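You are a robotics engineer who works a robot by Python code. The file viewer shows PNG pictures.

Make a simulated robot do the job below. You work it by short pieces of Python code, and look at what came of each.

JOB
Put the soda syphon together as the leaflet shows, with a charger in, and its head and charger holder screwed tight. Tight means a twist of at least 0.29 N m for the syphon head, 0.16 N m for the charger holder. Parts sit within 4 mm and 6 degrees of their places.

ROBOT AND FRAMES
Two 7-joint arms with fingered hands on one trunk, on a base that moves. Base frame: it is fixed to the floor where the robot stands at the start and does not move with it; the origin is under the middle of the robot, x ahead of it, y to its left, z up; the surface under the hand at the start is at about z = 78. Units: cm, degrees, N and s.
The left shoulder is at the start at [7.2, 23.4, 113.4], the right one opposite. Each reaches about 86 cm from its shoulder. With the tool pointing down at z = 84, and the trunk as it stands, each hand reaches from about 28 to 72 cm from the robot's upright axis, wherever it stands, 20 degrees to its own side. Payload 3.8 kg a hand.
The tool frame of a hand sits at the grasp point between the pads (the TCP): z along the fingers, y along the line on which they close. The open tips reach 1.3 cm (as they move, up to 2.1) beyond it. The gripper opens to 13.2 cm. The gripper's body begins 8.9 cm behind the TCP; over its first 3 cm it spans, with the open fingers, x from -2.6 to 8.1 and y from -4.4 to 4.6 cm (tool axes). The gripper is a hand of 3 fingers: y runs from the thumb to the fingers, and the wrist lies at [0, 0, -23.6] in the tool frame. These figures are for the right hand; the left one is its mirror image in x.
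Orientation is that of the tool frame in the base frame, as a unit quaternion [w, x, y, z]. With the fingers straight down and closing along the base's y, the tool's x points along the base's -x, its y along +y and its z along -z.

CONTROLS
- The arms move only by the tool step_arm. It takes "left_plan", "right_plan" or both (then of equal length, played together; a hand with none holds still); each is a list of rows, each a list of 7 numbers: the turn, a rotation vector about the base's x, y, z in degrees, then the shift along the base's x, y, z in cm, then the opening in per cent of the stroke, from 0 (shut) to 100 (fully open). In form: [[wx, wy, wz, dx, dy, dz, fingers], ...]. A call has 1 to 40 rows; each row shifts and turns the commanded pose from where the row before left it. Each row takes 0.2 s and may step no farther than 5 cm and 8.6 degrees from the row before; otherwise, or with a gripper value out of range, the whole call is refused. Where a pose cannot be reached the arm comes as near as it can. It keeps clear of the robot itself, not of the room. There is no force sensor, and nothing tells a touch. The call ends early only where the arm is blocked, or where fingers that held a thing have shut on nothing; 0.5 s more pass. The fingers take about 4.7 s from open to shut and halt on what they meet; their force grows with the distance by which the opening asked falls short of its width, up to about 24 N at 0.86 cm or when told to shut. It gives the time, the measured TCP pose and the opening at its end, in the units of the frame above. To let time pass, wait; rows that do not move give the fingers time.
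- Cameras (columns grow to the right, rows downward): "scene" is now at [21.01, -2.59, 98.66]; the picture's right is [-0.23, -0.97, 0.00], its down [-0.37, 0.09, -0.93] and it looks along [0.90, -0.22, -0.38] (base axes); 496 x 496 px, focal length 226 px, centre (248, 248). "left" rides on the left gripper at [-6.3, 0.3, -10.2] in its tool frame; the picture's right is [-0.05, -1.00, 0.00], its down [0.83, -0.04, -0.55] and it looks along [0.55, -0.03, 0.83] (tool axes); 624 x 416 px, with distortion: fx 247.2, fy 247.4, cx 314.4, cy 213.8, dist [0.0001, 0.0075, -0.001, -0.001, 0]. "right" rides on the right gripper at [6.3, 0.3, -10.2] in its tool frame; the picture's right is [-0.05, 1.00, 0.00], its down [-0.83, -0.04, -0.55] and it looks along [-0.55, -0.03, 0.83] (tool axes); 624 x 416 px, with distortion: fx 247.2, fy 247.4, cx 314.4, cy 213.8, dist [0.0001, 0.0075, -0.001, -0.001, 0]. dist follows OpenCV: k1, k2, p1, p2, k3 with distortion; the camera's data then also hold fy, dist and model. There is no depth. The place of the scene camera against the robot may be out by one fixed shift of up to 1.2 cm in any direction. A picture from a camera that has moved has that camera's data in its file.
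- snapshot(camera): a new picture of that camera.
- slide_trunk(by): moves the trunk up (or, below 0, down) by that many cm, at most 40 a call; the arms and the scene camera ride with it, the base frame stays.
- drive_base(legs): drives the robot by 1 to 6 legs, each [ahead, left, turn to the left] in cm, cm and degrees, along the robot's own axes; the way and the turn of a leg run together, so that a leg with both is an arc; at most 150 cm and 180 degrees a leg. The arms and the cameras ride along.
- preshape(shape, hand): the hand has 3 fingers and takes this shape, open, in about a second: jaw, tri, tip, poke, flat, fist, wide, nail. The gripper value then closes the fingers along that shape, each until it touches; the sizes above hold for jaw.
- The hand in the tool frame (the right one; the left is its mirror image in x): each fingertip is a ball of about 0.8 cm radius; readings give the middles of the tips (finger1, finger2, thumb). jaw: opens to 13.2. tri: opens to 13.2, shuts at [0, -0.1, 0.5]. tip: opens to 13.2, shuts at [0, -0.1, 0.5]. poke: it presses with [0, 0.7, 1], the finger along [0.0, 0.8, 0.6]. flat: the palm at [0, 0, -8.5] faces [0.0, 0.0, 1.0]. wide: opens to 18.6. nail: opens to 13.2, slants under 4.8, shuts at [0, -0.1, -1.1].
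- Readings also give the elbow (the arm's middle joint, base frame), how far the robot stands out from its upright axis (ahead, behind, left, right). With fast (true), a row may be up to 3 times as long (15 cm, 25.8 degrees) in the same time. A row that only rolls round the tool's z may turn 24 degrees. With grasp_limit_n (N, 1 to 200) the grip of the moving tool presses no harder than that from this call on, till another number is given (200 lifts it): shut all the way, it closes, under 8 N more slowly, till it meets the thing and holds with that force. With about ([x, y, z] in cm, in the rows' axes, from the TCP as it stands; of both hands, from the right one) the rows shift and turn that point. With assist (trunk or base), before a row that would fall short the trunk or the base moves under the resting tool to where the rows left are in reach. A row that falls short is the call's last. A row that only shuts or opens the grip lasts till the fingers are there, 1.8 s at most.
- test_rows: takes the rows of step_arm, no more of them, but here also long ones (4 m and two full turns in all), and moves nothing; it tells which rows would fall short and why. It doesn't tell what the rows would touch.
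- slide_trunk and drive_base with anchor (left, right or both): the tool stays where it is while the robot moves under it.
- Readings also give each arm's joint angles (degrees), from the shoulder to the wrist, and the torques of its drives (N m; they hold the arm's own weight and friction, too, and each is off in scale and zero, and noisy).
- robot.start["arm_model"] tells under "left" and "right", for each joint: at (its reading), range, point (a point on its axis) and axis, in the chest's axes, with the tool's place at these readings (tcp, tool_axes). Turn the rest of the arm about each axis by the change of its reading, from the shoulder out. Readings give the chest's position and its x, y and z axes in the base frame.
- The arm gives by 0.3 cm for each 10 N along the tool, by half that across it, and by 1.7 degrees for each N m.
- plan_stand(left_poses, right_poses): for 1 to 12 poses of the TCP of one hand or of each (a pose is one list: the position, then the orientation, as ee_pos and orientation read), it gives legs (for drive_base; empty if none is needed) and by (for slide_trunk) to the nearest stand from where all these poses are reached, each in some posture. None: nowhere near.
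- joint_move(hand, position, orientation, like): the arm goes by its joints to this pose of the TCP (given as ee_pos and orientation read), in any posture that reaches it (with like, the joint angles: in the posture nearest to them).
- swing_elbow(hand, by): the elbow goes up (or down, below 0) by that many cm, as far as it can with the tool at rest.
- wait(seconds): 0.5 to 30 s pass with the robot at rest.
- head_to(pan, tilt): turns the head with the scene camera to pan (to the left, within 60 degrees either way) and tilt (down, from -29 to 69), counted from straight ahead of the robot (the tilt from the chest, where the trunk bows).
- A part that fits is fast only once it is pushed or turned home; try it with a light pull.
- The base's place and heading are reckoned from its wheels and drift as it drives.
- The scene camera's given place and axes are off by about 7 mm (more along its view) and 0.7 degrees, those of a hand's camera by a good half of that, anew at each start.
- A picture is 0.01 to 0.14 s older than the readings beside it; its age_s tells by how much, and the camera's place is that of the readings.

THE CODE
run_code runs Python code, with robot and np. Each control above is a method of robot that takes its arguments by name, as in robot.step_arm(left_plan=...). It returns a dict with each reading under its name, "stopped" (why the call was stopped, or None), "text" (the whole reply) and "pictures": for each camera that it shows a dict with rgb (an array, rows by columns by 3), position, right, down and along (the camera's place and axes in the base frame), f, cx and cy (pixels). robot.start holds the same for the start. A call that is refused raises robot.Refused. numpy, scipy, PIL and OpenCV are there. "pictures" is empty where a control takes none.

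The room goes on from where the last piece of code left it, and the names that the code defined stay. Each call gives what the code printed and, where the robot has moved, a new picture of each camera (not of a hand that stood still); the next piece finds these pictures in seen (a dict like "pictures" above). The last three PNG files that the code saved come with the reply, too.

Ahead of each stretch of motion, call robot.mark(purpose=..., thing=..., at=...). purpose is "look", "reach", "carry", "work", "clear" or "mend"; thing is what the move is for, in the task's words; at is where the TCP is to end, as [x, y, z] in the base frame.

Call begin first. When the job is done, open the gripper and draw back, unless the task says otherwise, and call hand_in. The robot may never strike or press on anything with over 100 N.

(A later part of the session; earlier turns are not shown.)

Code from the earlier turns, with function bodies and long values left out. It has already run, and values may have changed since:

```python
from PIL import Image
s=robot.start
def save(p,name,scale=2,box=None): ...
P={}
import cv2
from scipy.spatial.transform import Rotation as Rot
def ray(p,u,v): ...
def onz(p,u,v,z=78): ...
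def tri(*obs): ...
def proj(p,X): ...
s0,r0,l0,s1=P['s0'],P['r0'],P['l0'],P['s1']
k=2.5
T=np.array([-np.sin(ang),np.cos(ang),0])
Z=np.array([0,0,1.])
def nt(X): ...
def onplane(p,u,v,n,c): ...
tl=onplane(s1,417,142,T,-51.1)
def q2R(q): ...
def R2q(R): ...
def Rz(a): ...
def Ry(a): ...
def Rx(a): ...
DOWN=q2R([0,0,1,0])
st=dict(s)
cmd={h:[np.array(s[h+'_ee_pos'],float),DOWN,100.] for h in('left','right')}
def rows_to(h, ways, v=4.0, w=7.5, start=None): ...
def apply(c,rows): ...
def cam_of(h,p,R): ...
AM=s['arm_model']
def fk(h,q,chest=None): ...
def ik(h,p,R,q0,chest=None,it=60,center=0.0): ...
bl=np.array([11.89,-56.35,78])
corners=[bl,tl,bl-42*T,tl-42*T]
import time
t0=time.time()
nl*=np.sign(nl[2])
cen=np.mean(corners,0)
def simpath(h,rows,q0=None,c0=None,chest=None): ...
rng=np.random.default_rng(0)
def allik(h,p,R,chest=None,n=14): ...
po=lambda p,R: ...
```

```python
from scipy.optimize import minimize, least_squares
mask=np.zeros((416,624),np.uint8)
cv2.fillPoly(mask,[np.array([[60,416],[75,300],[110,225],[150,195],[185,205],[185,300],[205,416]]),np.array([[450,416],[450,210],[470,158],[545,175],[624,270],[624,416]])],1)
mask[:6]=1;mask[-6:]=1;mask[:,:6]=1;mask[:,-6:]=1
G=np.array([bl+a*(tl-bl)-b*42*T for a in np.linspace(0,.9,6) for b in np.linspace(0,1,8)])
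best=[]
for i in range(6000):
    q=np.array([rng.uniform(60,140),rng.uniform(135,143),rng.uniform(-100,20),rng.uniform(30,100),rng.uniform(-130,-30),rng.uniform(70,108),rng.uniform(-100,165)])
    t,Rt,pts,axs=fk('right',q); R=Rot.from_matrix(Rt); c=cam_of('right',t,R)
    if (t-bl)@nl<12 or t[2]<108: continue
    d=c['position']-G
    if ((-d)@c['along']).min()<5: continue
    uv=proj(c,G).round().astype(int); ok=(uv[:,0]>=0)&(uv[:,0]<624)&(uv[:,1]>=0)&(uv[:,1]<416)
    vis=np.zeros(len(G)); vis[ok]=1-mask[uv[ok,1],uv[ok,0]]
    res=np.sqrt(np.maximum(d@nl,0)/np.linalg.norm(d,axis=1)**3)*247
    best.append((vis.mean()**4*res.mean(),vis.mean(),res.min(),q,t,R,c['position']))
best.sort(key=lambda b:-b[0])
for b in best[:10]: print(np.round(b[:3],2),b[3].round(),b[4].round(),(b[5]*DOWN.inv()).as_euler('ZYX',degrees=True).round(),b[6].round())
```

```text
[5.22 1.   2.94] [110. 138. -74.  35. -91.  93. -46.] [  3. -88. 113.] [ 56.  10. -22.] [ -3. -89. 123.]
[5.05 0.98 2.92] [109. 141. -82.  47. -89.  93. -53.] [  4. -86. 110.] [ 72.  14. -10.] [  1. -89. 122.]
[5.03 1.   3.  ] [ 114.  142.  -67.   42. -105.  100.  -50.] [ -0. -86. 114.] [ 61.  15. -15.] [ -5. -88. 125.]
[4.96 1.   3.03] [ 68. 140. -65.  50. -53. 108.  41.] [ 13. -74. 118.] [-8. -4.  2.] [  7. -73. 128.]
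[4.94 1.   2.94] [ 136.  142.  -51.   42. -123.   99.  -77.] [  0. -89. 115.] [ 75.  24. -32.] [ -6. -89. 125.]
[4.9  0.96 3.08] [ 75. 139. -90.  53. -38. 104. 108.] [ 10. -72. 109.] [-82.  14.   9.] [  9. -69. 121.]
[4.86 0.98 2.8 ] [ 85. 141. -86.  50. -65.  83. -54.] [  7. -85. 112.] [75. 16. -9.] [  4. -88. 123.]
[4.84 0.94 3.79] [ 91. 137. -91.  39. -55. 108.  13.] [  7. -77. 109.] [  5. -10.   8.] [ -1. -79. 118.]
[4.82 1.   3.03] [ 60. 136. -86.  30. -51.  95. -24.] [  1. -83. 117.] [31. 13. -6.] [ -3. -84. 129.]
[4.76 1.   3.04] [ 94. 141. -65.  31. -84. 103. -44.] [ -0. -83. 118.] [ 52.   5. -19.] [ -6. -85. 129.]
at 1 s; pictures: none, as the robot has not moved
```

```python
from scipy.interpolate import CubicSpline
from scipy.spatial.transform import Slerp
def curve(h,ways,v=4.0,w=7.0,start=None,blend=2):
    # smooth path through/near waypoints (pos,R,grip); corners rounded, eased ends
    c0=start or cmd[h]
    ps=[c0[0]];Rs=[c0[1]];gs=[c0[2]]
    for wy in ways:
        ps.append(ps[-1] if wy[0] is None else np.array(wy[0],float)); Rs.append(Rs[-1] if wy[1] is None else wy[1]); gs.append(gs[-1] if wy[2] is None else wy[2])
    ps=np.array(ps); L=[0]
    for i in range(1,len(ps)): L.append(L[-1]+max(np.linalg.norm(ps[i]-ps[i-1])/v,np.degrees((Rs[i]*Rs[i-1].inv()).magnitude())/w,1e-3))
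    n=int(np.ceil(L[-1])); u=np.linspace(0,L[-1],n+1)
    pp=np.array([np.interp(u,L,ps[:,j]) for j in range(3)]).T; RR=Slerp(L,Rot.concatenate(Rs))(u); gg=np.interp(u,L,gs)
    rows=[];p,R=c0[0],c0[1]
    for i in range(1,n+1+blend):
        idx=np.clip(np.arange(i-blend,i+1),0,n)
        p1=pp[idx].mean(0);R1=RR[idx].mean();g1=gg[min(i,n)]
        rows.append([*map(float,(R1*R.inv()).as_rotvec(degrees=True)),*map(float,p1-p),float(np.clip(g1,0,100))]);p,R=p1,R1
    return rows
def brief(r,hs=('left','right')):
    print('t',r['time_s'],'stopped',r['stopped'],'chest',r['chest position'],'base',r['robot x, y, heading'])
    for h in hs: print(h,r[h+'_ee_pos'],(q2R(r[h+'_orientation'])*DOWN.inv()).as_euler('ZYX',degrees=True).round(1),'gap',r[h+'_finger_gap'],'q',r[h+'_joint angles'],'tq',r[h+'_joint torques'],'elb',r[h+'_elbow'])
    for k_ in r:
        if k_ not in s: print('  *',k_,r[k_])
def upd(r):
    st.update({a:b for a,b in r.items() if a!='pictures'}); return r
def sync(h): cmd[h]=[np.array(st[h+'_ee_pos'],float),q2R(st[h+'_orientation']),cmd[h][2]]
def go(left=None,right=None,quiet=False,**kw):
    n=max(len(left or []),len(right or [])); pl={}
    for h,rw in(('left',left),('right',right)):
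        if rw: pl[h]=rw+[[0,0,0,0,0,0,rw[-1][6]]]*(n-len(rw))
    r=upd(robot.step_arm(**{h+'_plan':v for h,v in pl.items()},**kw))
    for h,v in pl.items():
        cmd[h]=apply(cmd[h],v)
        e=np.array(r[h+'_ee_pos'])-cmd[h][0]; ea=(q2R(r[h+'_orientation'])*cmd[h][1].inv()).as_rotvec(degrees=True)
        if not quiet: print(h,'err',e,ea)
    if not quiet: brief(r,pl.keys())
    return r
def test(left=None,right=None):
    n=max(len(left or []),len(right or []))
    return robot.test_rows(**{h+'_plan':rw+[[0,0,0,0,0,0,rw[-1][6]]]*(n-len(rw)) for h,rw in(('left',left),('right',right)) if rw})['text']
for mid,pl,Rl in (([28,-52,117],[7,-80,112],Rz(-12)*Rx(-5)*DOWN),([28,-52,117],[5,-82,111],Rz(-5)*Ry(-5)*Rx(-10)*DOWN),([28,-52,117],[10,-78,113],Rz(-12)*DOWN)):
    rows=curve('right',[(mid,Rz(-5)*DOWN,100),(pl,Rl,100)])
    c=cam_of('right',np.array(pl,float),Rl); print(proj(c,corners).round().tolist(),test(right=rows)[:220])
```

```text
[[492.0, 85.0], [565.0, 303.0], [223.0, 80.0], [154.0, 272.0]] every row is in reach
right fingertips at the last pose, as now bent (base frame): [[7.3, -72.6, 110.9], [9.6, -73.1, 110.9], [5.3, -87.3, 112.3]]
[[535.0, 101.0], [563.0, 339.0], [251.0, 54.0], [171.0, 254.0]] every row is in reach
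right fingertips at the last pose, as now bent (base frame): [[4.5, -74.6, 109.2], [6.9, -74.8, 109.4], [4.2, -89.3, 112.0]]
[[450.0, 67.0], [521.0, 263.0], [182.0, 63.0], [109.0, 260.0]] every row is in reach
right fingertips at the last pose, as now bent (base frame): [[10.2, -70.4, 112.5], [12.6, -70.9, 112.5], [8.3, -85.3, 112.6]]
at 1 s; pictures: scene
```

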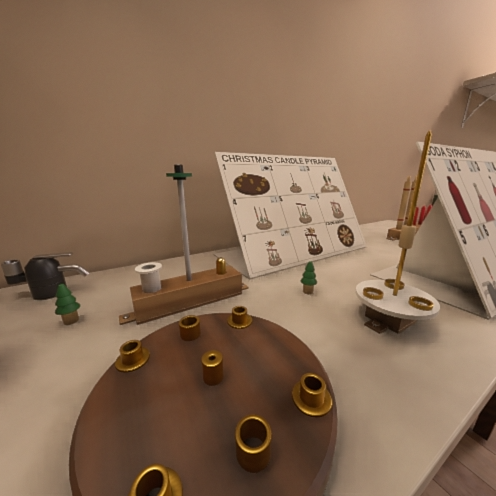

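```python
pl=[8,-78,113];Rl=Rz(-14)*DOWN
rows=curve('right',[([28,-52,117],Rz(-6)*DOWN,100),(pl,Rl,100)])
t_=test(right=rows);print(t_[:200])
if t_.startswith('every'):
    robot.mark(purpose="look",thing="leaflet",at=pl)
    r=go(right=rows)
    P['r1']=robot.snapshot(camera='right')['pictures']['right']
    def rect(p,O,U,V,w,h_,sc):
        a,b=np.meshgrid(np.arange(int(w*sc))/sc,np.arange(int(h_*sc))/sc)
        uv=proj(p,O+a.reshape(-1,1)*U+b.reshape(-1,1)*V).astype(np.float32)
        return cv2.remap(p['rgb'],uv[:,0].reshape(a.shape),uv[:,1].reshape(a.shape),cv2.INTER_CUBIC)
    V=(bl-tl)/np.linalg.norm(bl-tl)
    save(rect(P['r1'],tl+2*T-2*V,-T,V,50,36,30),'a.png',1)
```

```text
every row is in reach
right fingertips at the last pose, as now bent (base frame): [[8.5, -70.5, 112.6], [10.9, -71.1, 112.6], [6.1, -85.2, 112.7]]
right err [-0.29  0.13  0.07] [0.   0.   0.11]
t 5.8 stopped None chest [2.71, -0.08, 112.16] base [-0.17, 0.22, -0.2]
right [7.71, -77.87, 113.07] [-13.9   0.    0. ] gap 13.19 q [84.8, 136.6, -76.5, 45.5, -68.3, 107.0, 38.9] tq [-3.23, 6.53, 3.71, -1.07, -0.07, -0.11, 0.1] elb [-1.45, -51.42, 126.92]
  * right joints allow a turn about the tool's z of [140.0, -210.0]
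at 6 s; pictures: scene, right, a.png
```

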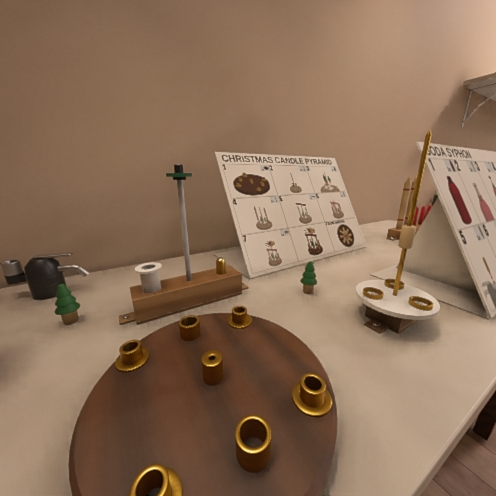

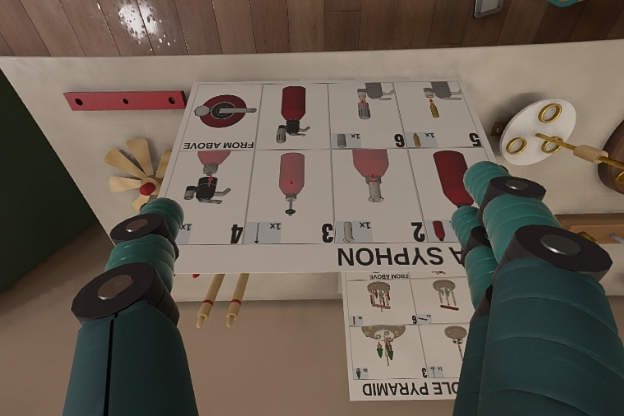

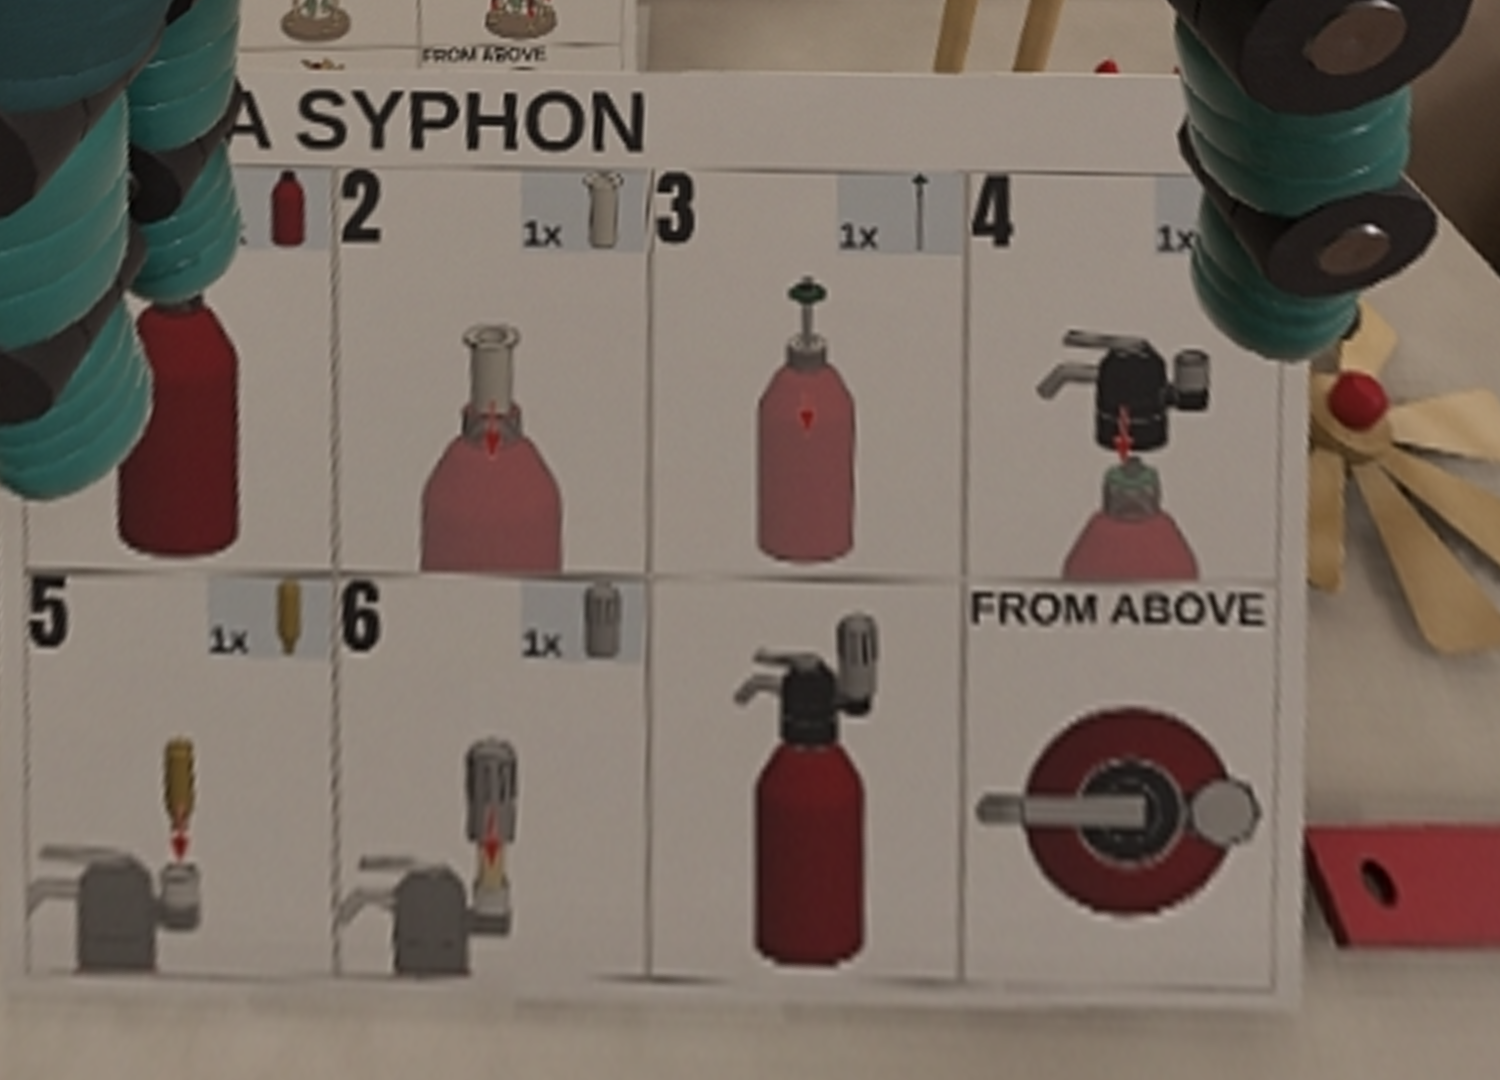

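```python
def snap(cam,n=4):
    ps=[robot.snapshot(camera=cam)['pictures'][cam] for i in range(n)]
    p=dict(ps[-1]); p['rgb']=np.mean([q['rgb'].astype(float) for q in ps],0).round().astype(np.uint8); return p
P['r1']=snap('right',6)
im=rect(P['r1'],tl-9*T+3*V,-T,V,34,29,50)
save(np.clip(im*1.6,0,255).astype(np.uint8),'a.png',1)
P['s1']=s1=snap('scene',6)
save(s1,'b.png',6,(0,150,260,335))
print(onz(P['r1'],487,15,12),onz(P['r1'],565,6,50))
```

```text
[ 10.57 -15.04  12.  ] [ 11.29 -19.44  50.  ]
at 6 s; pictures: a.png, b.png
```

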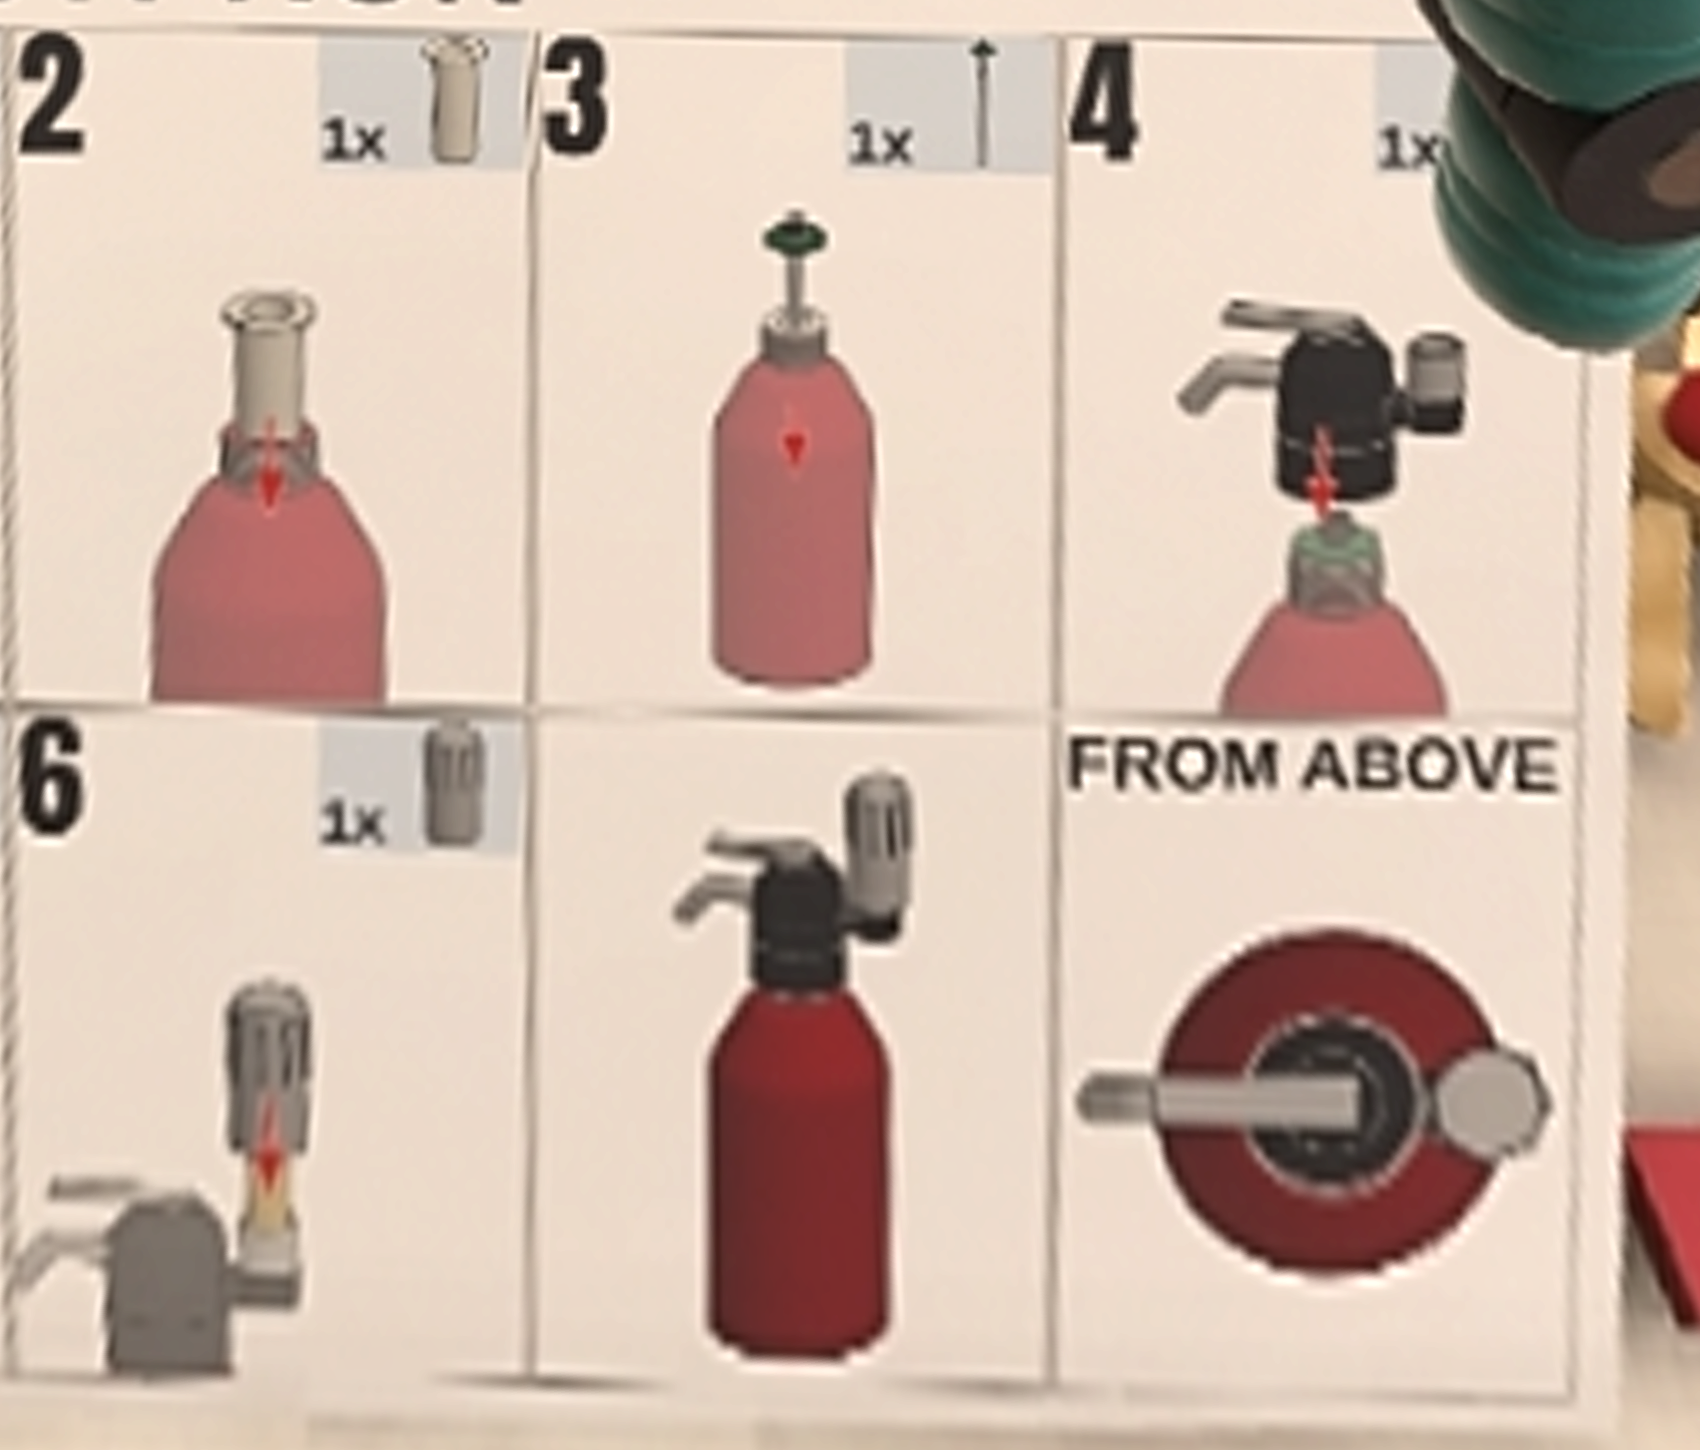

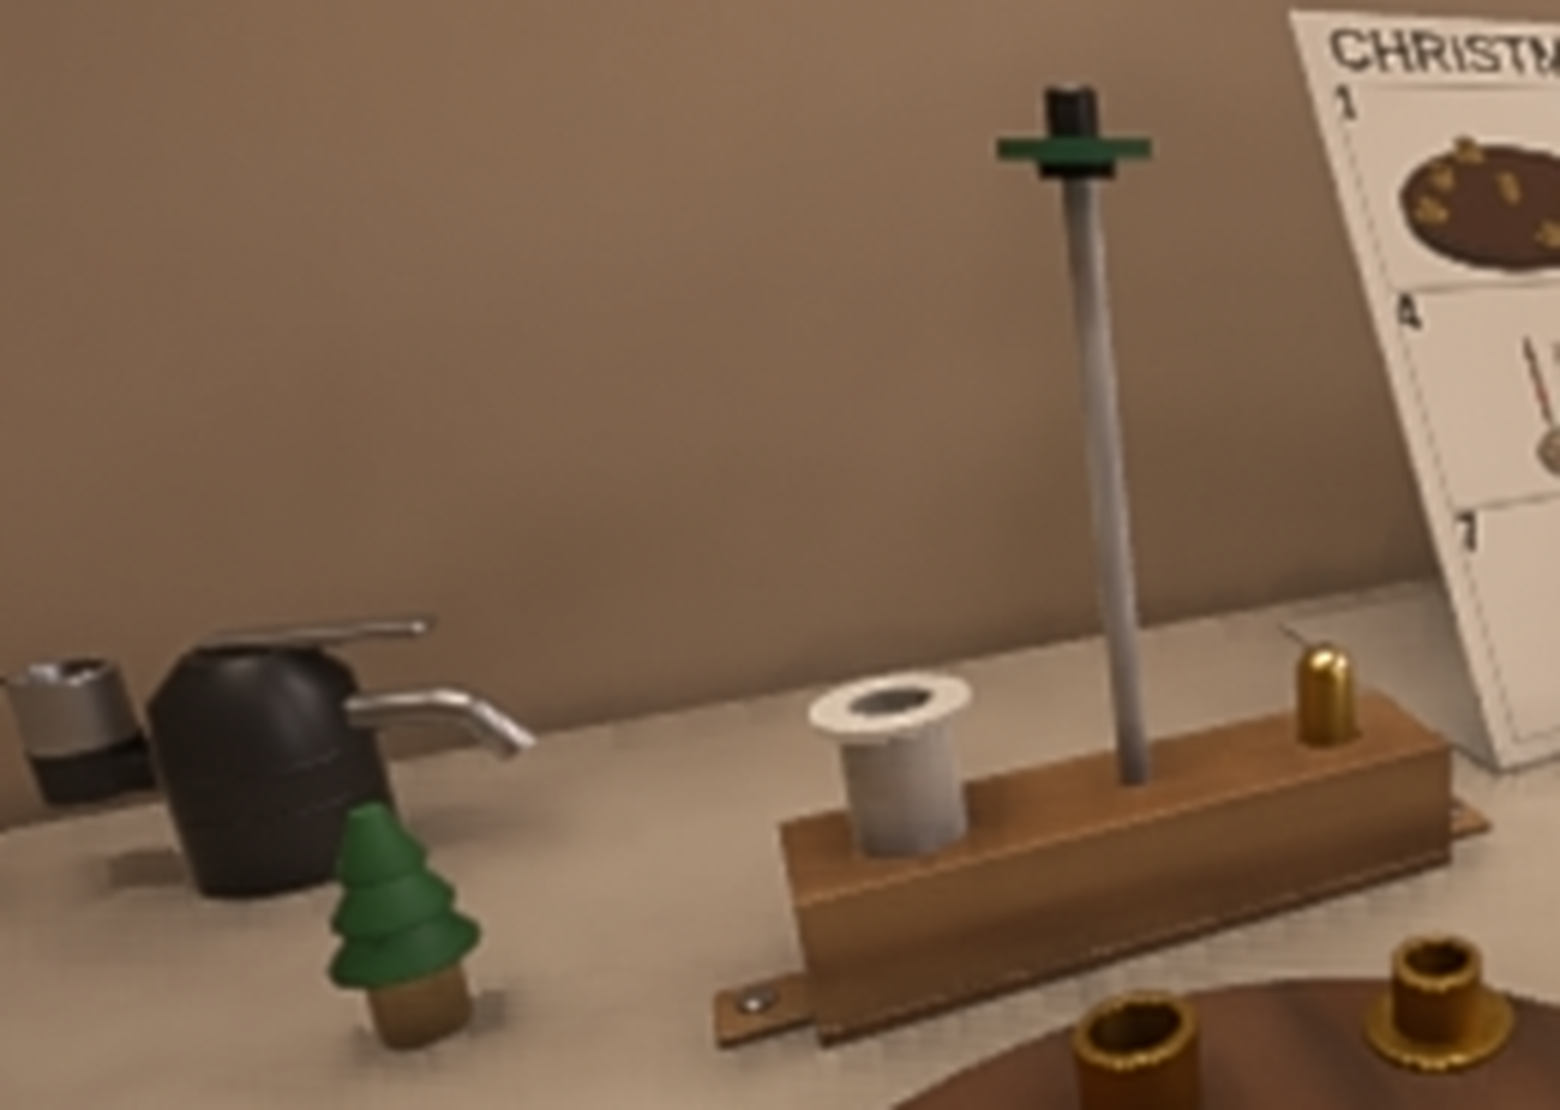

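```python
def cylfit(obs,x0):
    def f(x):
        out=[]
        for p,u,v in obs:
            o,d=ray(p,u,v); n=np.array([-d[1],d[0]]); n/=np.linalg.norm(n); out.append(abs((x[:2]-o[:2])@n)-x[2])
        return out
    r_=least_squares(f,x0); return r_.x,r_.fun
print(cylfit([(s0,280/k,520/k),(s0,330/k,745/k),(s0,487/k,520/k),(s0,503/k,720/k),(r0,1000/k,510/k),(r0,1030/k,570/k),(r0,1100/k,450/k),(r0,1150/k,502/k),(l0,440,129),(l0,490,162),(l0,490,16),(l0,550,2)],[54,2.3,4.8]))
print('toes',onz(r0,850/k,10/k,5),onz(r0,980/k,6/k,5),tri((r0,865/k,10/k),(P['r1'],480,17)))
print(test(left=curve('left',[([63.4,14.3,83],Rz(60)*DOWN,50)]))[:250])
print(test(left=curve('left',[([66,14.3,83],Rz(60)*DOWN,50)]))[:250])
print(test(left=curve('left',[([68,14.3,83],Rz(60)*DOWN,50)]))[:350])
print(test(left=curve('left',[([74,14.3,83],Rz(60)*DOWN,50)]))[:350])
CH0=(np.array(st['chest position']),np.array(st['chest axes']))
sh=np.array([12.5,-7.5,0]); CH1=(CH0[0]+sh,CH0[1])
B=np.array([53.9,2.3,87])
for al in(-55,-70,-85):
    Rg=Rz(al)*Ry(-80)*DOWN; zt=Rg.apply([0,0,1])
    for back in(0,8):
        print(al,back)
        for q,e in allik('left',B-back*zt,Rg,CH1,n=8): print('  ',q.round(),nt(e).round())
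```

```text
(array([52.95,  1.99,  4.81]), array([ 0.54,  0.61, -0.15, -0.27,  0.4 ,  0.61, -0.21, -0.19, -0.26, -0.2 , -0.48, -0.4 ]))
toes [ 11.17 -10.16   5.  ] [11.8   9.76  5.  ] (array([10.97, -7.03, -6.63]), [0.98, 0.98])
every row is in reach
left fingertips at the last pose, as now bent (base frame): [[57.6, 19.0, 82.6], [56.4, 16.9, 82.6], [69.9, 10.5, 82.7]]
every row is in reach
left fingertips at the last pose, as now bent (base frame): [[60.2, 19.0, 82.6], [59.0, 16.9, 82.6], [72.5, 10.5, 82.7]]
every row is in reach
left fingertips at the last pose, as now bent (base frame): [[62.2, 19.0, 82.6], [61.0, 16.9, 82.6], [74.5, 10.5, 82.7]]
left hand would fall short: row 9, 10, 11 (row 9: the arm is stretched; short by 2.8 cm and 5.0 degrees; no clear posture reaches the last pose from here; it does with the base 10.0 cm ahead and 0.0 to the left; it does with the tool turned by [-15.0, -26.0, 0.0] degrees about the base axes; with assist the robot looks for a place from which the ro
-55 0
   [ 16.  60. -26. 132.  63. -10.  73.] [ 8. 47. 93.]
   [  7.  26.  -2. 131.  75. -46.  44.] [ 5. 33. 82.]
   [  12.   54.  -20.  131. -108.   17. -119.] [ 7. 45. 91.]
   [  49.   80.  -70.  133.  -75.  -22. -138.] [ 17.  52. 105.]
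-55 8
   [  5.  84. -27. 136.  57.  14.  85.] [  6.  52. 106.]
   [  25.   94.  -53.  137. -105.  -25. -110.] [ 10.  53. 110.]
   [  -5.   36.    7.  135.  -86.   43. -145.] [-2. 37. 87.]
   [ -6.  41.   5. 135.  97. -38.  34.] [-2. 39. 89.]
-70 0
   [  15.   40.   -6.  121.  -79.   47. -150.] [ 9. 41. 86.]
   [ 49.  81. -64. 123.  30.  18. 117.] [ 18.  52. 105.]
   [ 15.  39.  -5. 121. 100. -49.  30.] [ 9. 40. 86.]
   [ 60.  82. -78. 123.  46.  22. 103.] [ 19.  53. 108.]
-70 8
   [  8.  34.  13. 122. 106. -66.  27.] [ 5. 37. 85.]
   [ 50.  95. -72. 124.  33.  33. 115.] [ 14.  53. 112.]
   [   7.   35.   12.  122.  -73.   64. -154.] [ 4. 38. 85.]
   [ -59.  140.   22.  117. -112.  -59.  -89.] [ 25.  48. 121.]
-85 0
   [ 24.  35.  -3. 110. 108. -69.  23.] [14. 39. 85.]
   [  90.   78. -110.  112. -146.  -41.  -63.] [ 26.  51. 113.]
   [ 77.  79. -93. 112.  21.  37. 129.] [ 24.  52. 110.]
-85 8
   [ 64.  89. -79. 109.  11.  48. 138.] [ 18.  53. 111.]
   [ 20.  40.   8. 107. 116. -78.  19.] [11. 42. 86.]
at 6 s; pictures: scene
```

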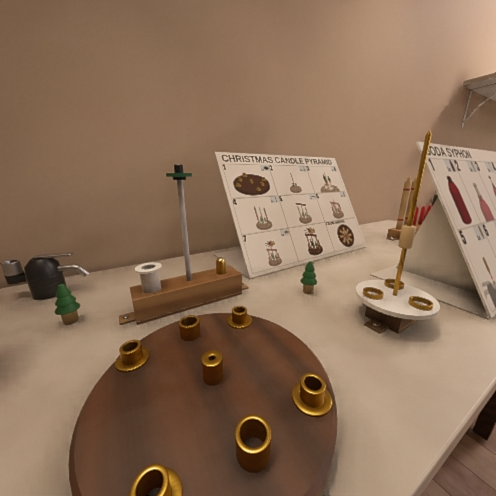

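```python
sh=np.array([11.3,-8,0]); CH1=(CH0[0]+sh,CH0[1])
B=np.array([53.0,2.0,87])
Rg=Rz(-62)*Ry(-80)*DOWN; zt=Rg.apply([0,0,1])
pL=B-9*zt+[0,0,2.5]-sh
qL,e,pts=ik('left',pL,Rg,[15,45,-10,125,-79,40,-150],CH0); print(pL,qL,e)
def jpath(h,q1,chest,n=10,q0=None):
    q0=np.array(st[h+'_joint angles']) if q0 is None else np.array(q0)
    for u in np.linspace(0,1,n+1):
        t,Rt,pts,axs=fk(h,q0+(q1-q0)*u,chest)
        tips=[t+Rt@np.array(a) for a in([0,7.5,.5],[0,-7.5,.5])]
        print(round(u,1),'tcp',t.round(),'z',Rt[:,2].round(2),'tips',tips[0].round(),tips[1].round(),'elb',pts[3].round(),'t',nt(pts[3])[1].round(1),'wr',pts[5].round())
jpath('left',qL,CH0)
RS=Rz(-105.6)*DOWN
pR=np.array([54,-16,106.])-sh
qR,e,pts=ik('right',pR,RS,[140,70,-90,110,-68,90,-100],CH0); print(pR,qR,e)
jpath('right',qR,CH0)
for nm,p,R in(('sleeve',[52.3,-21.2,84.5],RS),('tube',[50.5,-27,99.5],RS),('tubeup',[50.5,-27,112],RS),('neck',[53,2,104],RS),('neckhigh',[53,2,122.5],RS),('charger',[49,-33,84],RS),('head',[72.9,-9.9,82],Rz(-130)*DOWN)):
    print(nm,[(q.round().tolist(),e.round().tolist()) for q,e in allik('right',p,R,CH1,n=8) if q[5]>0 and q[1]<107])
```

```text
[37.54 17.83 91.06] [  -2.26   50.55    8.35  131.6   -67.45   40.81 -151.89] 0.0006278331020253469
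0.0 tcp [48. 16. 99.] z [ 0. -0. -1.] tips [48. 23. 98.] [48.  8. 98.] elb [ 33.  41. 121.] t 48.8 wr [ 48.  16. 122.]
0.1 tcp [46. 12. 95.] z [-0.09 -0.17 -0.98] tips [48. 19. 93.] [44.  5. 96.] elb [ 33.  42. 116.] t 49.7 wr [ 48.  16. 118.]
0.2 tcp [43.  9. 92.] z [-0.17 -0.33 -0.93] tips [46. 15. 89.] [40.  3. 94.] elb [ 33.  43. 112.] t 50.5 wr [ 47.  17. 114.]
0.3 tcp [41.  7. 91.] z [-0.22 -0.5  -0.84] tips [45. 11. 86.] [36.  2. 94.] elb [ 31.  44. 107.] t 51.1 wr [ 46.  18. 110.]
0.4 tcp [39.  5. 90.] z [-0.24 -0.65 -0.72] tips [44.  8. 85.] [34.  1. 94.] elb [ 29.  45. 102.] t 51.5 wr [ 45.  20. 107.]
0.5 tcp [38.  4. 90.] z [-0.21 -0.78 -0.59] tips [43.  6. 85.] [32.  2. 95.] elb [25. 46. 98.] t 51.6 wr [ 43.  23. 104.]
0.6 tcp [37.  5. 91.] z [-0.14 -0.88 -0.45] tips [43.  6. 86.] [31.  3. 95.] elb [21. 47. 95.] t 51.4 wr [ 40.  26. 101.]
0.7 tcp [37.  6. 91.] z [-0.02 -0.94 -0.34] tips [44.  7. 87.] [31.  5. 94.] elb [16. 48. 93.] t 50.9 wr [38. 29. 99.]
0.8 tcp [38.  9. 91.] z [ 0.13 -0.96 -0.25] tips [45. 10. 89.] [31.  7. 94.] elb [11. 49. 91.] t 50.1 wr [35. 32. 97.]
0.9 tcp [38. 13. 91.] z [ 0.3  -0.94 -0.19] tips [45. 15. 90.] [31. 10. 92.] elb [ 5. 49. 91.] t 48.9 wr [31. 35. 96.]
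1.0 tcp [38. 18. 91.] z [ 0.46 -0.87 -0.17] tips [44. 21. 91.] [31. 14. 91.] elb [-1. 49. 92.] t 47.3 wr [27. 38. 95.]
[ 42.7  -8.  106. ] [137.47  58.8  -89.53 106.78 -60.31  86.04 -90.16] 0.014520640491728007
0.0 tcp [  8. -78. 113.] z [ 0.  0. -1.] tips [ 10. -71. 113.] [  6. -85. 112.] elb [ -1. -51. 127.] t -49.9 wr [  8. -78. 137.]
0.1 tcp [ 18. -76. 109.] z [ 0.01  0.07 -1.  ] tips [ 16. -69. 109.] [ 19. -83. 108.] elb [  2. -53. 125.] t -50.7 wr [ 18. -78. 132.]
0.2 tcp [ 27. -72. 106.] z [ 0.01  0.12 -0.99] tips [ 23. -66. 106.] [ 32. -78. 104.] elb [  6. -54. 123.] t -50.6 wr [ 27. -75. 129.]
0.3 tcp [ 36. -66. 104.] z [ 0.01  0.16 -0.99] tips [ 29. -63. 104.] [ 43. -69. 103.] elb [ 10. -54. 122.] t -49.7 wr [ 36. -69. 127.]
0.4 tcp [ 43. -58. 103.] z [ 0.    0.18 -0.98] tips [ 36. -58. 102.] [ 51. -57. 103.] elb [ 15. -54. 122.] t -48.0 wr [ 43. -62. 126.]
0.5 tcp [ 48. -49. 103.] z [-0.01  0.19 -0.98] tips [ 42. -53. 102.] [ 55. -45. 104.] elb [ 19. -52. 122.] t -45.5 wr [ 48. -53. 126.]
0.6 tcp [ 51. -39. 104.] z [-0.02  0.19 -0.98] tips [ 47. -46. 103.] [ 55. -33. 105.] elb [ 23. -50. 123.] t -42.4 wr [ 52. -44. 127.]
0.7 tcp [ 52. -30. 105.] z [-0.02  0.17 -0.99] tips [ 51. -37. 103.] [ 52. -23. 106.] elb [ 26. -48. 124.] t -38.8 wr [ 52. -34. 128.]
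0.8 tcp [ 50. -21. 106.] z [-0.03  0.13 -0.99] tips [ 53. -28. 105.] [ 48. -14. 106.] elb [ 29. -44. 126.] t -34.8 wr [ 51. -24. 129.]
0.9 tcp [ 47. -14. 106.] z [-0.02  0.07 -1.  ] tips [ 53. -19. 105.] [ 42.  -9. 106.] elb [ 31. -40. 128.] t -30.5 wr [ 48. -16. 130.]
1.0 tcp [ 43.  -8. 106.] z [ 0. -0. -1.] tips [ 50. -10. 106.] [ 35.  -6. 105.] elb [ 32. -36. 130.] t -26.0 wr [ 43.  -8. 130.]
sleeve [([101.0, 62.0, -82.0, 121.0, -93.0, 79.0, -82.0], [45.0, -50.0, 114.0])]
tube []
tubeup [([126.0, 77.0, -66.0, 113.0, -59.0, 105.0, -93.0], [39.0, -53.0, 127.0])]
neck []
neckhigh [([150.0, 23.0, -75.0, 55.0, -57.0, 110.0, -92.0], [42.0, -23.0, 134.0])]
charger [([141.0, -23.0, 142.0, 130.0, 95.0, 68.0, 120.0], [39.0, -7.0, 119.0])]
head []
at 6 s; pictures: none, as the robot has not moved
```

```python
sync('right')
rowsR=curve('right',[([30,-70,113],Rz(-40)*DOWN,90),([47,-50,113],Rz(-65)*DOWN,75),([51,-30,111],Rz(-90)*DOWN,60),([43,-12,108],RS,50)])
print(len(rowsR),test(right=rowsR))
for o in simpath('right',rowsR)[::3]: print(o[0].round(),round(o[1],2),o[2][3].round())
rowsL=curve('left',[([50,14.5,108],DOWN,100)])
for o in simpath('left',rowsL): print(o[0].round(),round(o[1],2),nt(o[2][3]).round(1))
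qa=simpath('left',rowsL)[-1][0]
for al,back,up in((-62,9,2.5),(-70,14,6)):
    Rg=Rz(al)*Ry(-80)*DOWN; zt=Rg.apply([0,0,1])
    qL,e,pts=ik('left',B-back*zt+[0,0,up],Rg,[15,45,-10,125,-79,40,-150],CH1); print(qL,e)
    jpath('left',qL,CH1,q0=qa)
```

```text
25 right hand would fall short: row 17, 18, 19, 20, 21, 22, 23, 24, 25 (row 17: joint 2, 7 at its end (1 is at the shoulder); short by 2.9 cm and 4.0 degrees; another posture of the arm reaches the last pose; with assist the robot looks for a place from which the rows are in reach)
right fingertips at the last pose, as now bent (base frame): [[50.6, -12.9, 107.5], [50.0, -15.3, 107.5], [36.0, -10.1, 107.6]]
[ 85. 137. -76.  49. -68. 107.  43.] 0.0 [ -2. -51. 127.]
[ 79. 133. -65.  59. -66. 106.  71.] 0.0 [  1. -52. 128.]
[ 72. 121. -46.  61. -72. 109. 100.] 0.01 [  7. -53. 126.]
[ 77. 110. -33.  71. -80. 115. 132.] 0.87 [ 12. -54. 123.]
[113.  98. -66.  75. -79. 115. 159.] 0.21 [ 18. -52. 123.]
[ 170.   80. -147.   82.  -51.   89.  172.] 2.56 [ 19. -46. 134.]
[ 170.   62. -147.   90.  -34.   74.  172.] 13.62 [ 23. -37. 139.]
[ 170.   46. -147.  107.   -9.   58.  172.] 22.22 [ 24. -29. 141.]
[ 170.   36. -147.  115.   11.   55.  172.] 25.04 [ 25. -23. 141.]
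[116.  66. -76. 104. -75.  92. -26.] 0.02 [ 20.6  48.6 121.7]
[118.  65. -76. 101. -73.  94. -26.] 0.0 [ 20.9  48.1 122.5]
[121.  63. -75.  97. -71.  97. -28.] 0.0 [ 21.4  47.2 123.8]
[123.  62. -74.  94. -70. 100. -29.] 0.0 [ 21.7  46.5 124.6]
[124.  61. -74.  92. -70. 101. -29.] 0.0 [ 21.9  46.1 125. ]
[  -2.26   50.55    8.35  131.6   -67.45   40.81 -151.89] 0.0006278331020315829
0.0 tcp [ 61.   7. 108.] z [ 0. -0. -1.] tips [ 61.  14. 108.] [ 61.  -1. 107.] elb [ 45.  31. 125.] t 41.4 wr [ 61.   6. 132.]
0.1 tcp [ 60.   3. 102.] z [-0.09 -0.16 -0.98] tips [ 62.  10. 101.] [ 58.  -4. 103.] elb [ 46.  32. 120.] t 42.7 wr [ 62.   7. 126.]
0.2 tcp [58.  1. 98.] z [-0.18 -0.32 -0.93] tips [61.  6. 95.] [ 54.  -6. 100.] elb [ 46.  33. 114.] t 43.9 wr [ 62.   8. 120.]
0.3 tcp [55. -2. 95.] z [-0.24 -0.49 -0.84] tips [59.  3. 91.] [51. -7. 99.] elb [ 45.  34. 109.] t 45.0 wr [ 61.  10. 115.]
0.4 tcp [53. -3. 93.] z [-0.26 -0.64 -0.72] tips [58. -0. 88.] [48. -7. 98.] elb [ 42.  36. 103.] t 45.7 wr [ 59.  12. 110.]
0.5 tcp [52. -4. 92.] z [-0.23 -0.78 -0.59] tips [57. -2. 87.] [46. -6. 97.] elb [39. 37. 99.] t 46.2 wr [ 57.  15. 106.]
0.6 tcp [51. -3. 92.] z [-0.16 -0.88 -0.45] tips [57. -2. 87.] [45. -5. 96.] elb [34. 39. 95.] t 46.3 wr [ 54.  18. 103.]
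0.7 tcp [50. -1. 92.] z [-0.03 -0.94 -0.33] tips [57. -1. 88.] [44. -3. 95.] elb [29. 40. 92.] t 46.0 wr [ 51.  21. 100.]
0.8 tcp [50.  2. 92.] z [ 0.12 -0.96 -0.24] tips [57.  3. 89.] [43. -0. 94.] elb [23. 41. 91.] t 45.3 wr [47. 24. 97.]
0.9 tcp [50.  5. 91.] z [ 0.29 -0.94 -0.19] tips [57.  7. 90.] [43.  2. 93.] elb [17. 41. 91.] t 44.1 wr [43. 28. 96.]
1.0 tcp [49. 10. 91.] z [ 0.46 -0.87 -0.17] tips [56. 13. 91.] [42.  6. 91.] elb [10. 41. 92.] t 42.7 wr [38. 30. 95.]
[  -1.32   55.31   20.46  124.56  -51.03   56.73 -157.15] 6.990569102307982e-05
0.0 tcp [ 61.   7. 108.] z [ 0. -0. -1.] tips [ 61.  14. 108.] [ 61.  -1. 107.] elb [ 45.  31. 125.] t 41.4 wr [ 61.   6. 132.]
0.1 tcp [ 59.   4. 103.] z [-0.11 -0.17 -0.98] tips [ 61.  11. 101.] [ 57.  -4. 104.] elb [ 46.  32. 120.] t 42.9 wr [ 62.   8. 127.]
0.2 tcp [ 57.   1. 100.] z [-0.21 -0.33 -0.92] tips [60.  7. 97.] [ 54.  -5. 103.] elb [ 46.  33. 114.] t 44.3 wr [ 62.   9. 122.]
0.3 tcp [55.  0. 98.] z [-0.28 -0.5  -0.82] tips [59.  4. 93.] [ 51.  -5. 102.] elb [ 44.  35. 109.] t 45.5 wr [ 62.  12. 117.]
0.4 tcp [53. -1. 97.] z [-0.31 -0.65 -0.7 ] tips [58.  2. 92.] [ 48.  -4. 101.] elb [ 42.  36. 104.] t 46.4 wr [ 61.  15. 113.]
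0.5 tcp [52. -0. 96.] z [-0.29 -0.78 -0.56] tips [57.  1. 91.] [ 47.  -2. 101.] elb [ 38.  38. 100.] t 47.1 wr [ 59.  18. 109.]
0.6 tcp [51.  1. 96.] z [-0.22 -0.88 -0.43] tips [57.  2. 91.] [ 45.   0. 100.] elb [34. 40. 97.] t 47.4 wr [ 56.  22. 106.]
0.7 tcp [51.  4. 96.] z [-0.11 -0.94 -0.31] tips [57.  4. 92.] [44.  3. 99.] elb [29. 41. 94.] t 47.3 wr [ 53.  26. 103.]
0.8 tcp [50.  7. 96.] z [ 0.03 -0.97 -0.23] tips [57.  7. 93.] [43.  6. 98.] elb [23. 42. 93.] t 46.9 wr [ 49.  30. 101.]
0.9 tcp [49. 11. 95.] z [ 0.18 -0.97 -0.18] tips [57. 12. 94.] [42.  9. 97.] elb [17. 43. 93.] t 46.0 wr [ 45.  34. 100.]
1.0 tcp [48. 15. 95.] z [ 0.34 -0.93 -0.17] tips [56. 17. 95.] [41. 12. 95.] elb [12. 43. 94.] t 44.9 wr [ 40.  37. 100.]
at 6 s; pictures: scene
```

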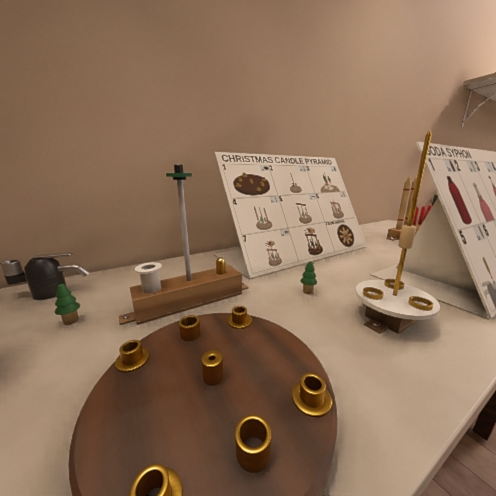

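```python
def tilt(d,a):
    # lean the fingers toward horizontal direction d by a degrees
    d=np.array([d[0],d[1],0.]); d/=np.linalg.norm(d); return Rot.from_rotvec(np.cross(-Z,d)*a,degrees=True)
for tl_,z in((0,111),(15,112),(30,114),(40,116)):
    rowsR=curve('right',[([30,-76,z+1],tilt([0.4,-1],tl_)*Rz(45)*DOWN,80),([52,-56,z],tilt([1,-.8],tl_)*Rz(115)*DOWN,60),([55,-32,z-1],tilt([1,-.2],tl_*.6)*Rz(185)*DOWN,50),([42,-10,108],RS,50)],w=8.3,blend=1)
    print(tl_,len(rowsR),test(right=rowsR)[:200])
    for o in simpath('right',rowsR)[3::5]: print(o[0].round(),round(o[1],2),o[2][3].round())
```

```text
0 34 right hand would fall short: row 25, 31, 32, 33, 34 (row 25: joint 2 at its end (1 is at the shoulder); short by 2.3 cm and 7.0 degrees; another posture of the arm reaches the last pose; with assist t
[ 81. 127. -64.  46. -72. 108.  23.] 0.0 [  4. -53. 126.]
[100. 105. -55.  41. -97. 115.  -5.] 0.72 [ 14. -54. 123.]
[108.  94. -62.  52. -91. 115. -21.] 0.02 [ 21. -52. 122.]
[110.  83. -60.  62. -87. 115. -40.] 0.0 [ 26. -49. 122.]
[111.  74. -58.  75. -83. 114. -58.] 0.0 [ 30. -46. 121.]
[110.  68. -54.  96. -75. 112. -70.] 0.0 [ 32. -43. 121.]
[113.  55. -52. 107. -71. 110. -81.] 0.0 [ 36. -37. 120.]
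15 34 every row is in reach
right fingertips at the last pose, as now bent (base frame): [[49.6, -10.9, 107.4], [49.0, -13.2, 107.4], [35.0, -8.0, 107.6]]
[ 83. 134. -67.  60. -73. 100.  29.] 0.0 [  0. -52. 127.]
[ 82. 122. -54.  68. -82.  97.   9.] 0.0 [  6. -53. 125.]
[ 88. 104. -42.  75. -92. 104. -10.] 0.0 [ 15. -54. 122.]
[ 96.  89. -41.  80. -95. 110. -32.] 0.0 [ 23. -51. 120.]
[102.  75. -43.  86. -91. 114. -53.] 0.0 [ 29. -47. 119.]
[104.  67. -44. 100. -81. 115. -68.] 0.02 [ 32. -43. 119.]
[109.  52. -46. 107. -74. 115. -80.] 0.02 [ 37. -36. 118.]
30 35 every row is in reach
right fingertips at the last pose, as now bent (base frame): [[49.6, -11.0, 107.5], [49.0, -13.3, 107.5], [34.9, -8.1, 107.6]]
[ 84. 139. -68.  69. -74.  95.  35.] 0.0 [ -2. -51. 128.]
[ 84. 133. -60.  84. -86.  82.  21.] 0.0 [  0. -52. 127.]
[ 83. 118. -46.  92. -92.  88.   2.] 0.0 [  8. -54. 125.]
[ 91.  97. -39.  93. -98.  99. -24.] 0.0 [ 18. -53. 121.]
[100.  82. -40.  95. -95. 108. -47.] 0.0 [ 26. -49. 120.]
[103.  70. -41. 102. -85. 113. -64.] 0.0 [ 31. -45. 119.]
[108.  54. -46. 107. -75. 115. -78.] 0.02 [ 36. -37. 118.]
40 35 every row is in reach
right fingertips at the last pose, as now bent (base frame): [[49.7, -10.9, 107.6], [49.0, -13.2, 107.6], [35.0, -8.0, 107.7]]
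[ 83. 142. -68.  73. -76.  93.  39.] 0.0 [ -4. -50. 128.]
[ 83. 139. -61.  92. -91.  76.  28.] 0.0 [ -2. -50. 128.]
[ 81. 125. -46. 101. -97.  79.   9.] 0.0 [  4. -53. 127.]
[  86.  102.  -34.  100. -102.   93.  -20.] 0.0 [ 16. -54. 121.]
[ 98.  83. -36. 100. -98. 107. -46.] 0.0 [ 25. -50. 120.]
[103.  70. -38. 105. -86. 113. -64.] 0.0 [ 31. -45. 119.]
[108.  54. -45. 108. -75. 115. -78.] 0.02 [ 36. -37. 118.]
at 6 s; pictures: scene
```

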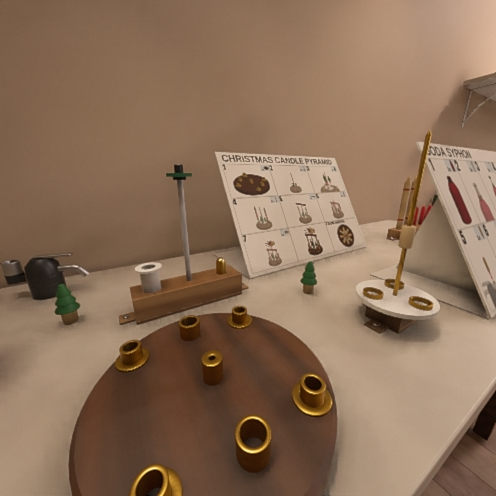

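```python
tl_,z=25,114
rowsR=curve('right',[([30,-76,z+1],tilt([0.4,-1],tl_)*Rz(45)*DOWN,80),([52,-56,z],tilt([1,-.8],tl_)*Rz(115)*DOWN,60),([54,-32,z-1],tilt([1,-.2],tl_*.6)*Rz(185)*DOWN,50),([42,-10,107],RS,50)],w=8.3,blend=1)
rowsL=curve('left',[([50,15,106],Rz(12)*DOWN,100),([52,14.5,107],Rz(65)*DOWN,100)],v=2,w=5)
t_=test(left=rowsL,right=rowsR); print(t_)
print([nt(o[2][3])[1].round(1) for o in simpath('left',rowsL)])
if t_.startswith('every'):
    robot.mark(purpose="reach",thing="sleeve of the soda syphon",at=[42,-10,107])
    r=go(left=rowsL,right=rowsR); print(r['stands out'],nt(r['left_elbow']))
    P['r2']=snap('right');P['l2']=snap('left');P['s2']=snap('scene')
```

```text
every row is in reach
left fingertips at the last pose, as now bent (base frame): [[45.8, 18.6, 106.5], [44.8, 16.4, 106.5], [58.8, 11.2, 106.6]]
right fingertips at the last pose, as now bent (base frame): [[49.6, -11.0, 106.5], [49.0, -13.3, 106.5], [35.0, -8.1, 106.6]]
[np.float64(48.7), np.float64(48.4), np.float64(47.9), np.float64(47.3), np.float64(46.9), np.float64(46.6), np.float64(46.5), np.float64(46.4), np.float64(46.2), np.float64(46.1), np.float64(45.9), np.float64(45.8), np.float64(45.7), np.float64(45.5), np.float64(45.4), np.float64(45.3), np.float64(45.2)]
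left err [ 0.   -0.2   0.02] [-0.16  0.04 -0.  ]
right err [ 0.1  -0.1  -0.03] [-0.27 -0.21 -0.09]
t 12.9 stopped None chest [2.71, -0.06, 112.15] base [-0.17, 0.22, -0.2]
left [52.0, 14.3, 107.02] [65.   0.2 -0. ] gap 13.19 q [126.0, 59.7, -79.9, 87.8, -68.9, 97.6, 31.8] tq [14.31, 1.23, 6.6, -0.74, 0.12, -0.13, 0.09] elb [33.81, 37.58, 125.72]
right [42.1, -10.1, 106.97] [-105.7   -0.2    0.3] gap 6.6 q [118.3, 58.5, -62.3, 108.3, -69.1, 103.3, -83.9] tq [14.8, 3.61, 5.62, -1.92, 0.01, -0.05, 0.02] elb [34.87, -37.97, 122.64]
  * left joints allow a turn about the tool's z of [200.0, -160.0]
  * right joints allow a turn about the tool's z of [280.0, -90.0]
[60.2, 28.0, 44.5, 44.3] [ 22.46  45.29 125.72]
at 13 s; pictures: scene, right, left
```

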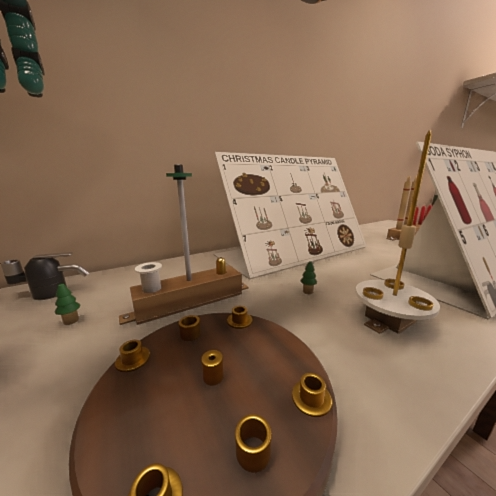

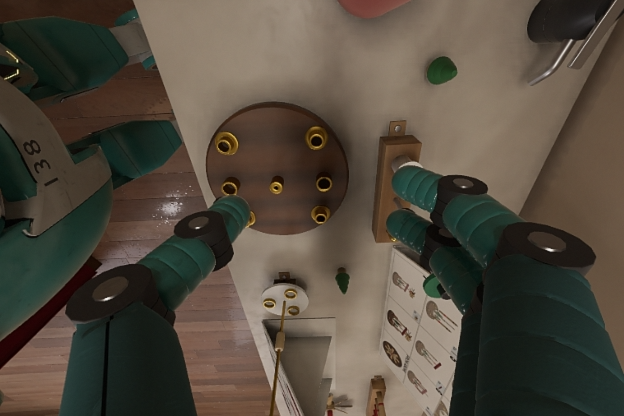

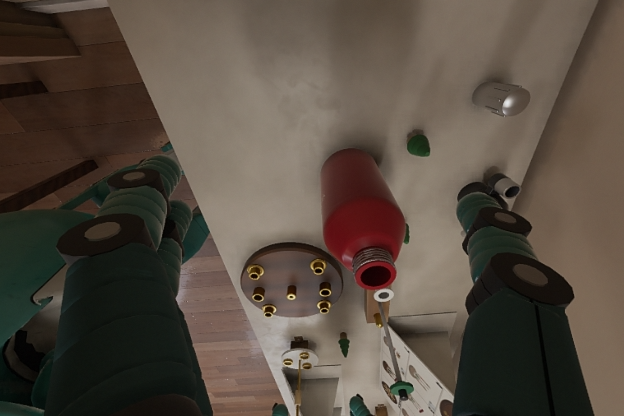

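```python
from PIL import ImageDraw
r2,l2,s2=P['r2'],P['l2'],P['s2']
def zoom(p,box,sc,gain=1.0,marks=None,step=10,lines=None):
    a=p['rgb'].astype(float); a=255*(np.clip(a*gain/255,0,1))**0.8
    im=Image.fromarray(a.astype(np.uint8)).crop(box); im=im.resize((im.width*sc,im.height*sc),Image.BICUBIC); d=ImageDraw.Draw(im)
    X=lambda u:(u-box[0]+.5)*sc; Y=lambda v:(v-box[1]+.5)*sc
    if step:
        for u in range(-(-box[0]//step)*step,box[2],step): d.line([X(u),0,X(u),7],fill='yellow'); d.text((X(u)-9,8),str(u),fill='yellow')
        for v in range(-(-box[1]//step)*step,box[3],step): d.line([0,Y(v),7,Y(v)],fill='yellow'); d.text((9,Y(v)-5),str(v),fill='yellow')
    if marks is not None:
        for u,v in np.atleast_2d(marks): d.ellipse([X(u)-1.3,Y(v)-1.3,X(u)+1.3,Y(v)+1.3],fill='cyan')
    return im
def sheet(ims,name,cols=None):
    cols=cols or len(ims); w=max(i.width for i in ims);h_=max(i.height for i in ims); S=Image.new('RGB',(w*cols,h_*(-(-len(ims)//cols))))
    for j,i in enumerate(ims): S.paste(i,(w*(j%cols),h_*(j//cols)))
    S.save(name)
zoom(l2,(230,60,550,330),5,1.5).save('a.png'); zoom(r2,(190,0,624,260),4,1.3).save('b.png'); zoom(r2,(0,0,260,400),3,1.5,step=20).save('c.png')
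print('knee R',tri((r2,178,130),(P['r1'],565,7)))
```

```text
knee R (array([  8.18, -13.04,  47.97]), [5.4, 5.4])
at 13 s; pictures: a.png, b.png, c.png
```

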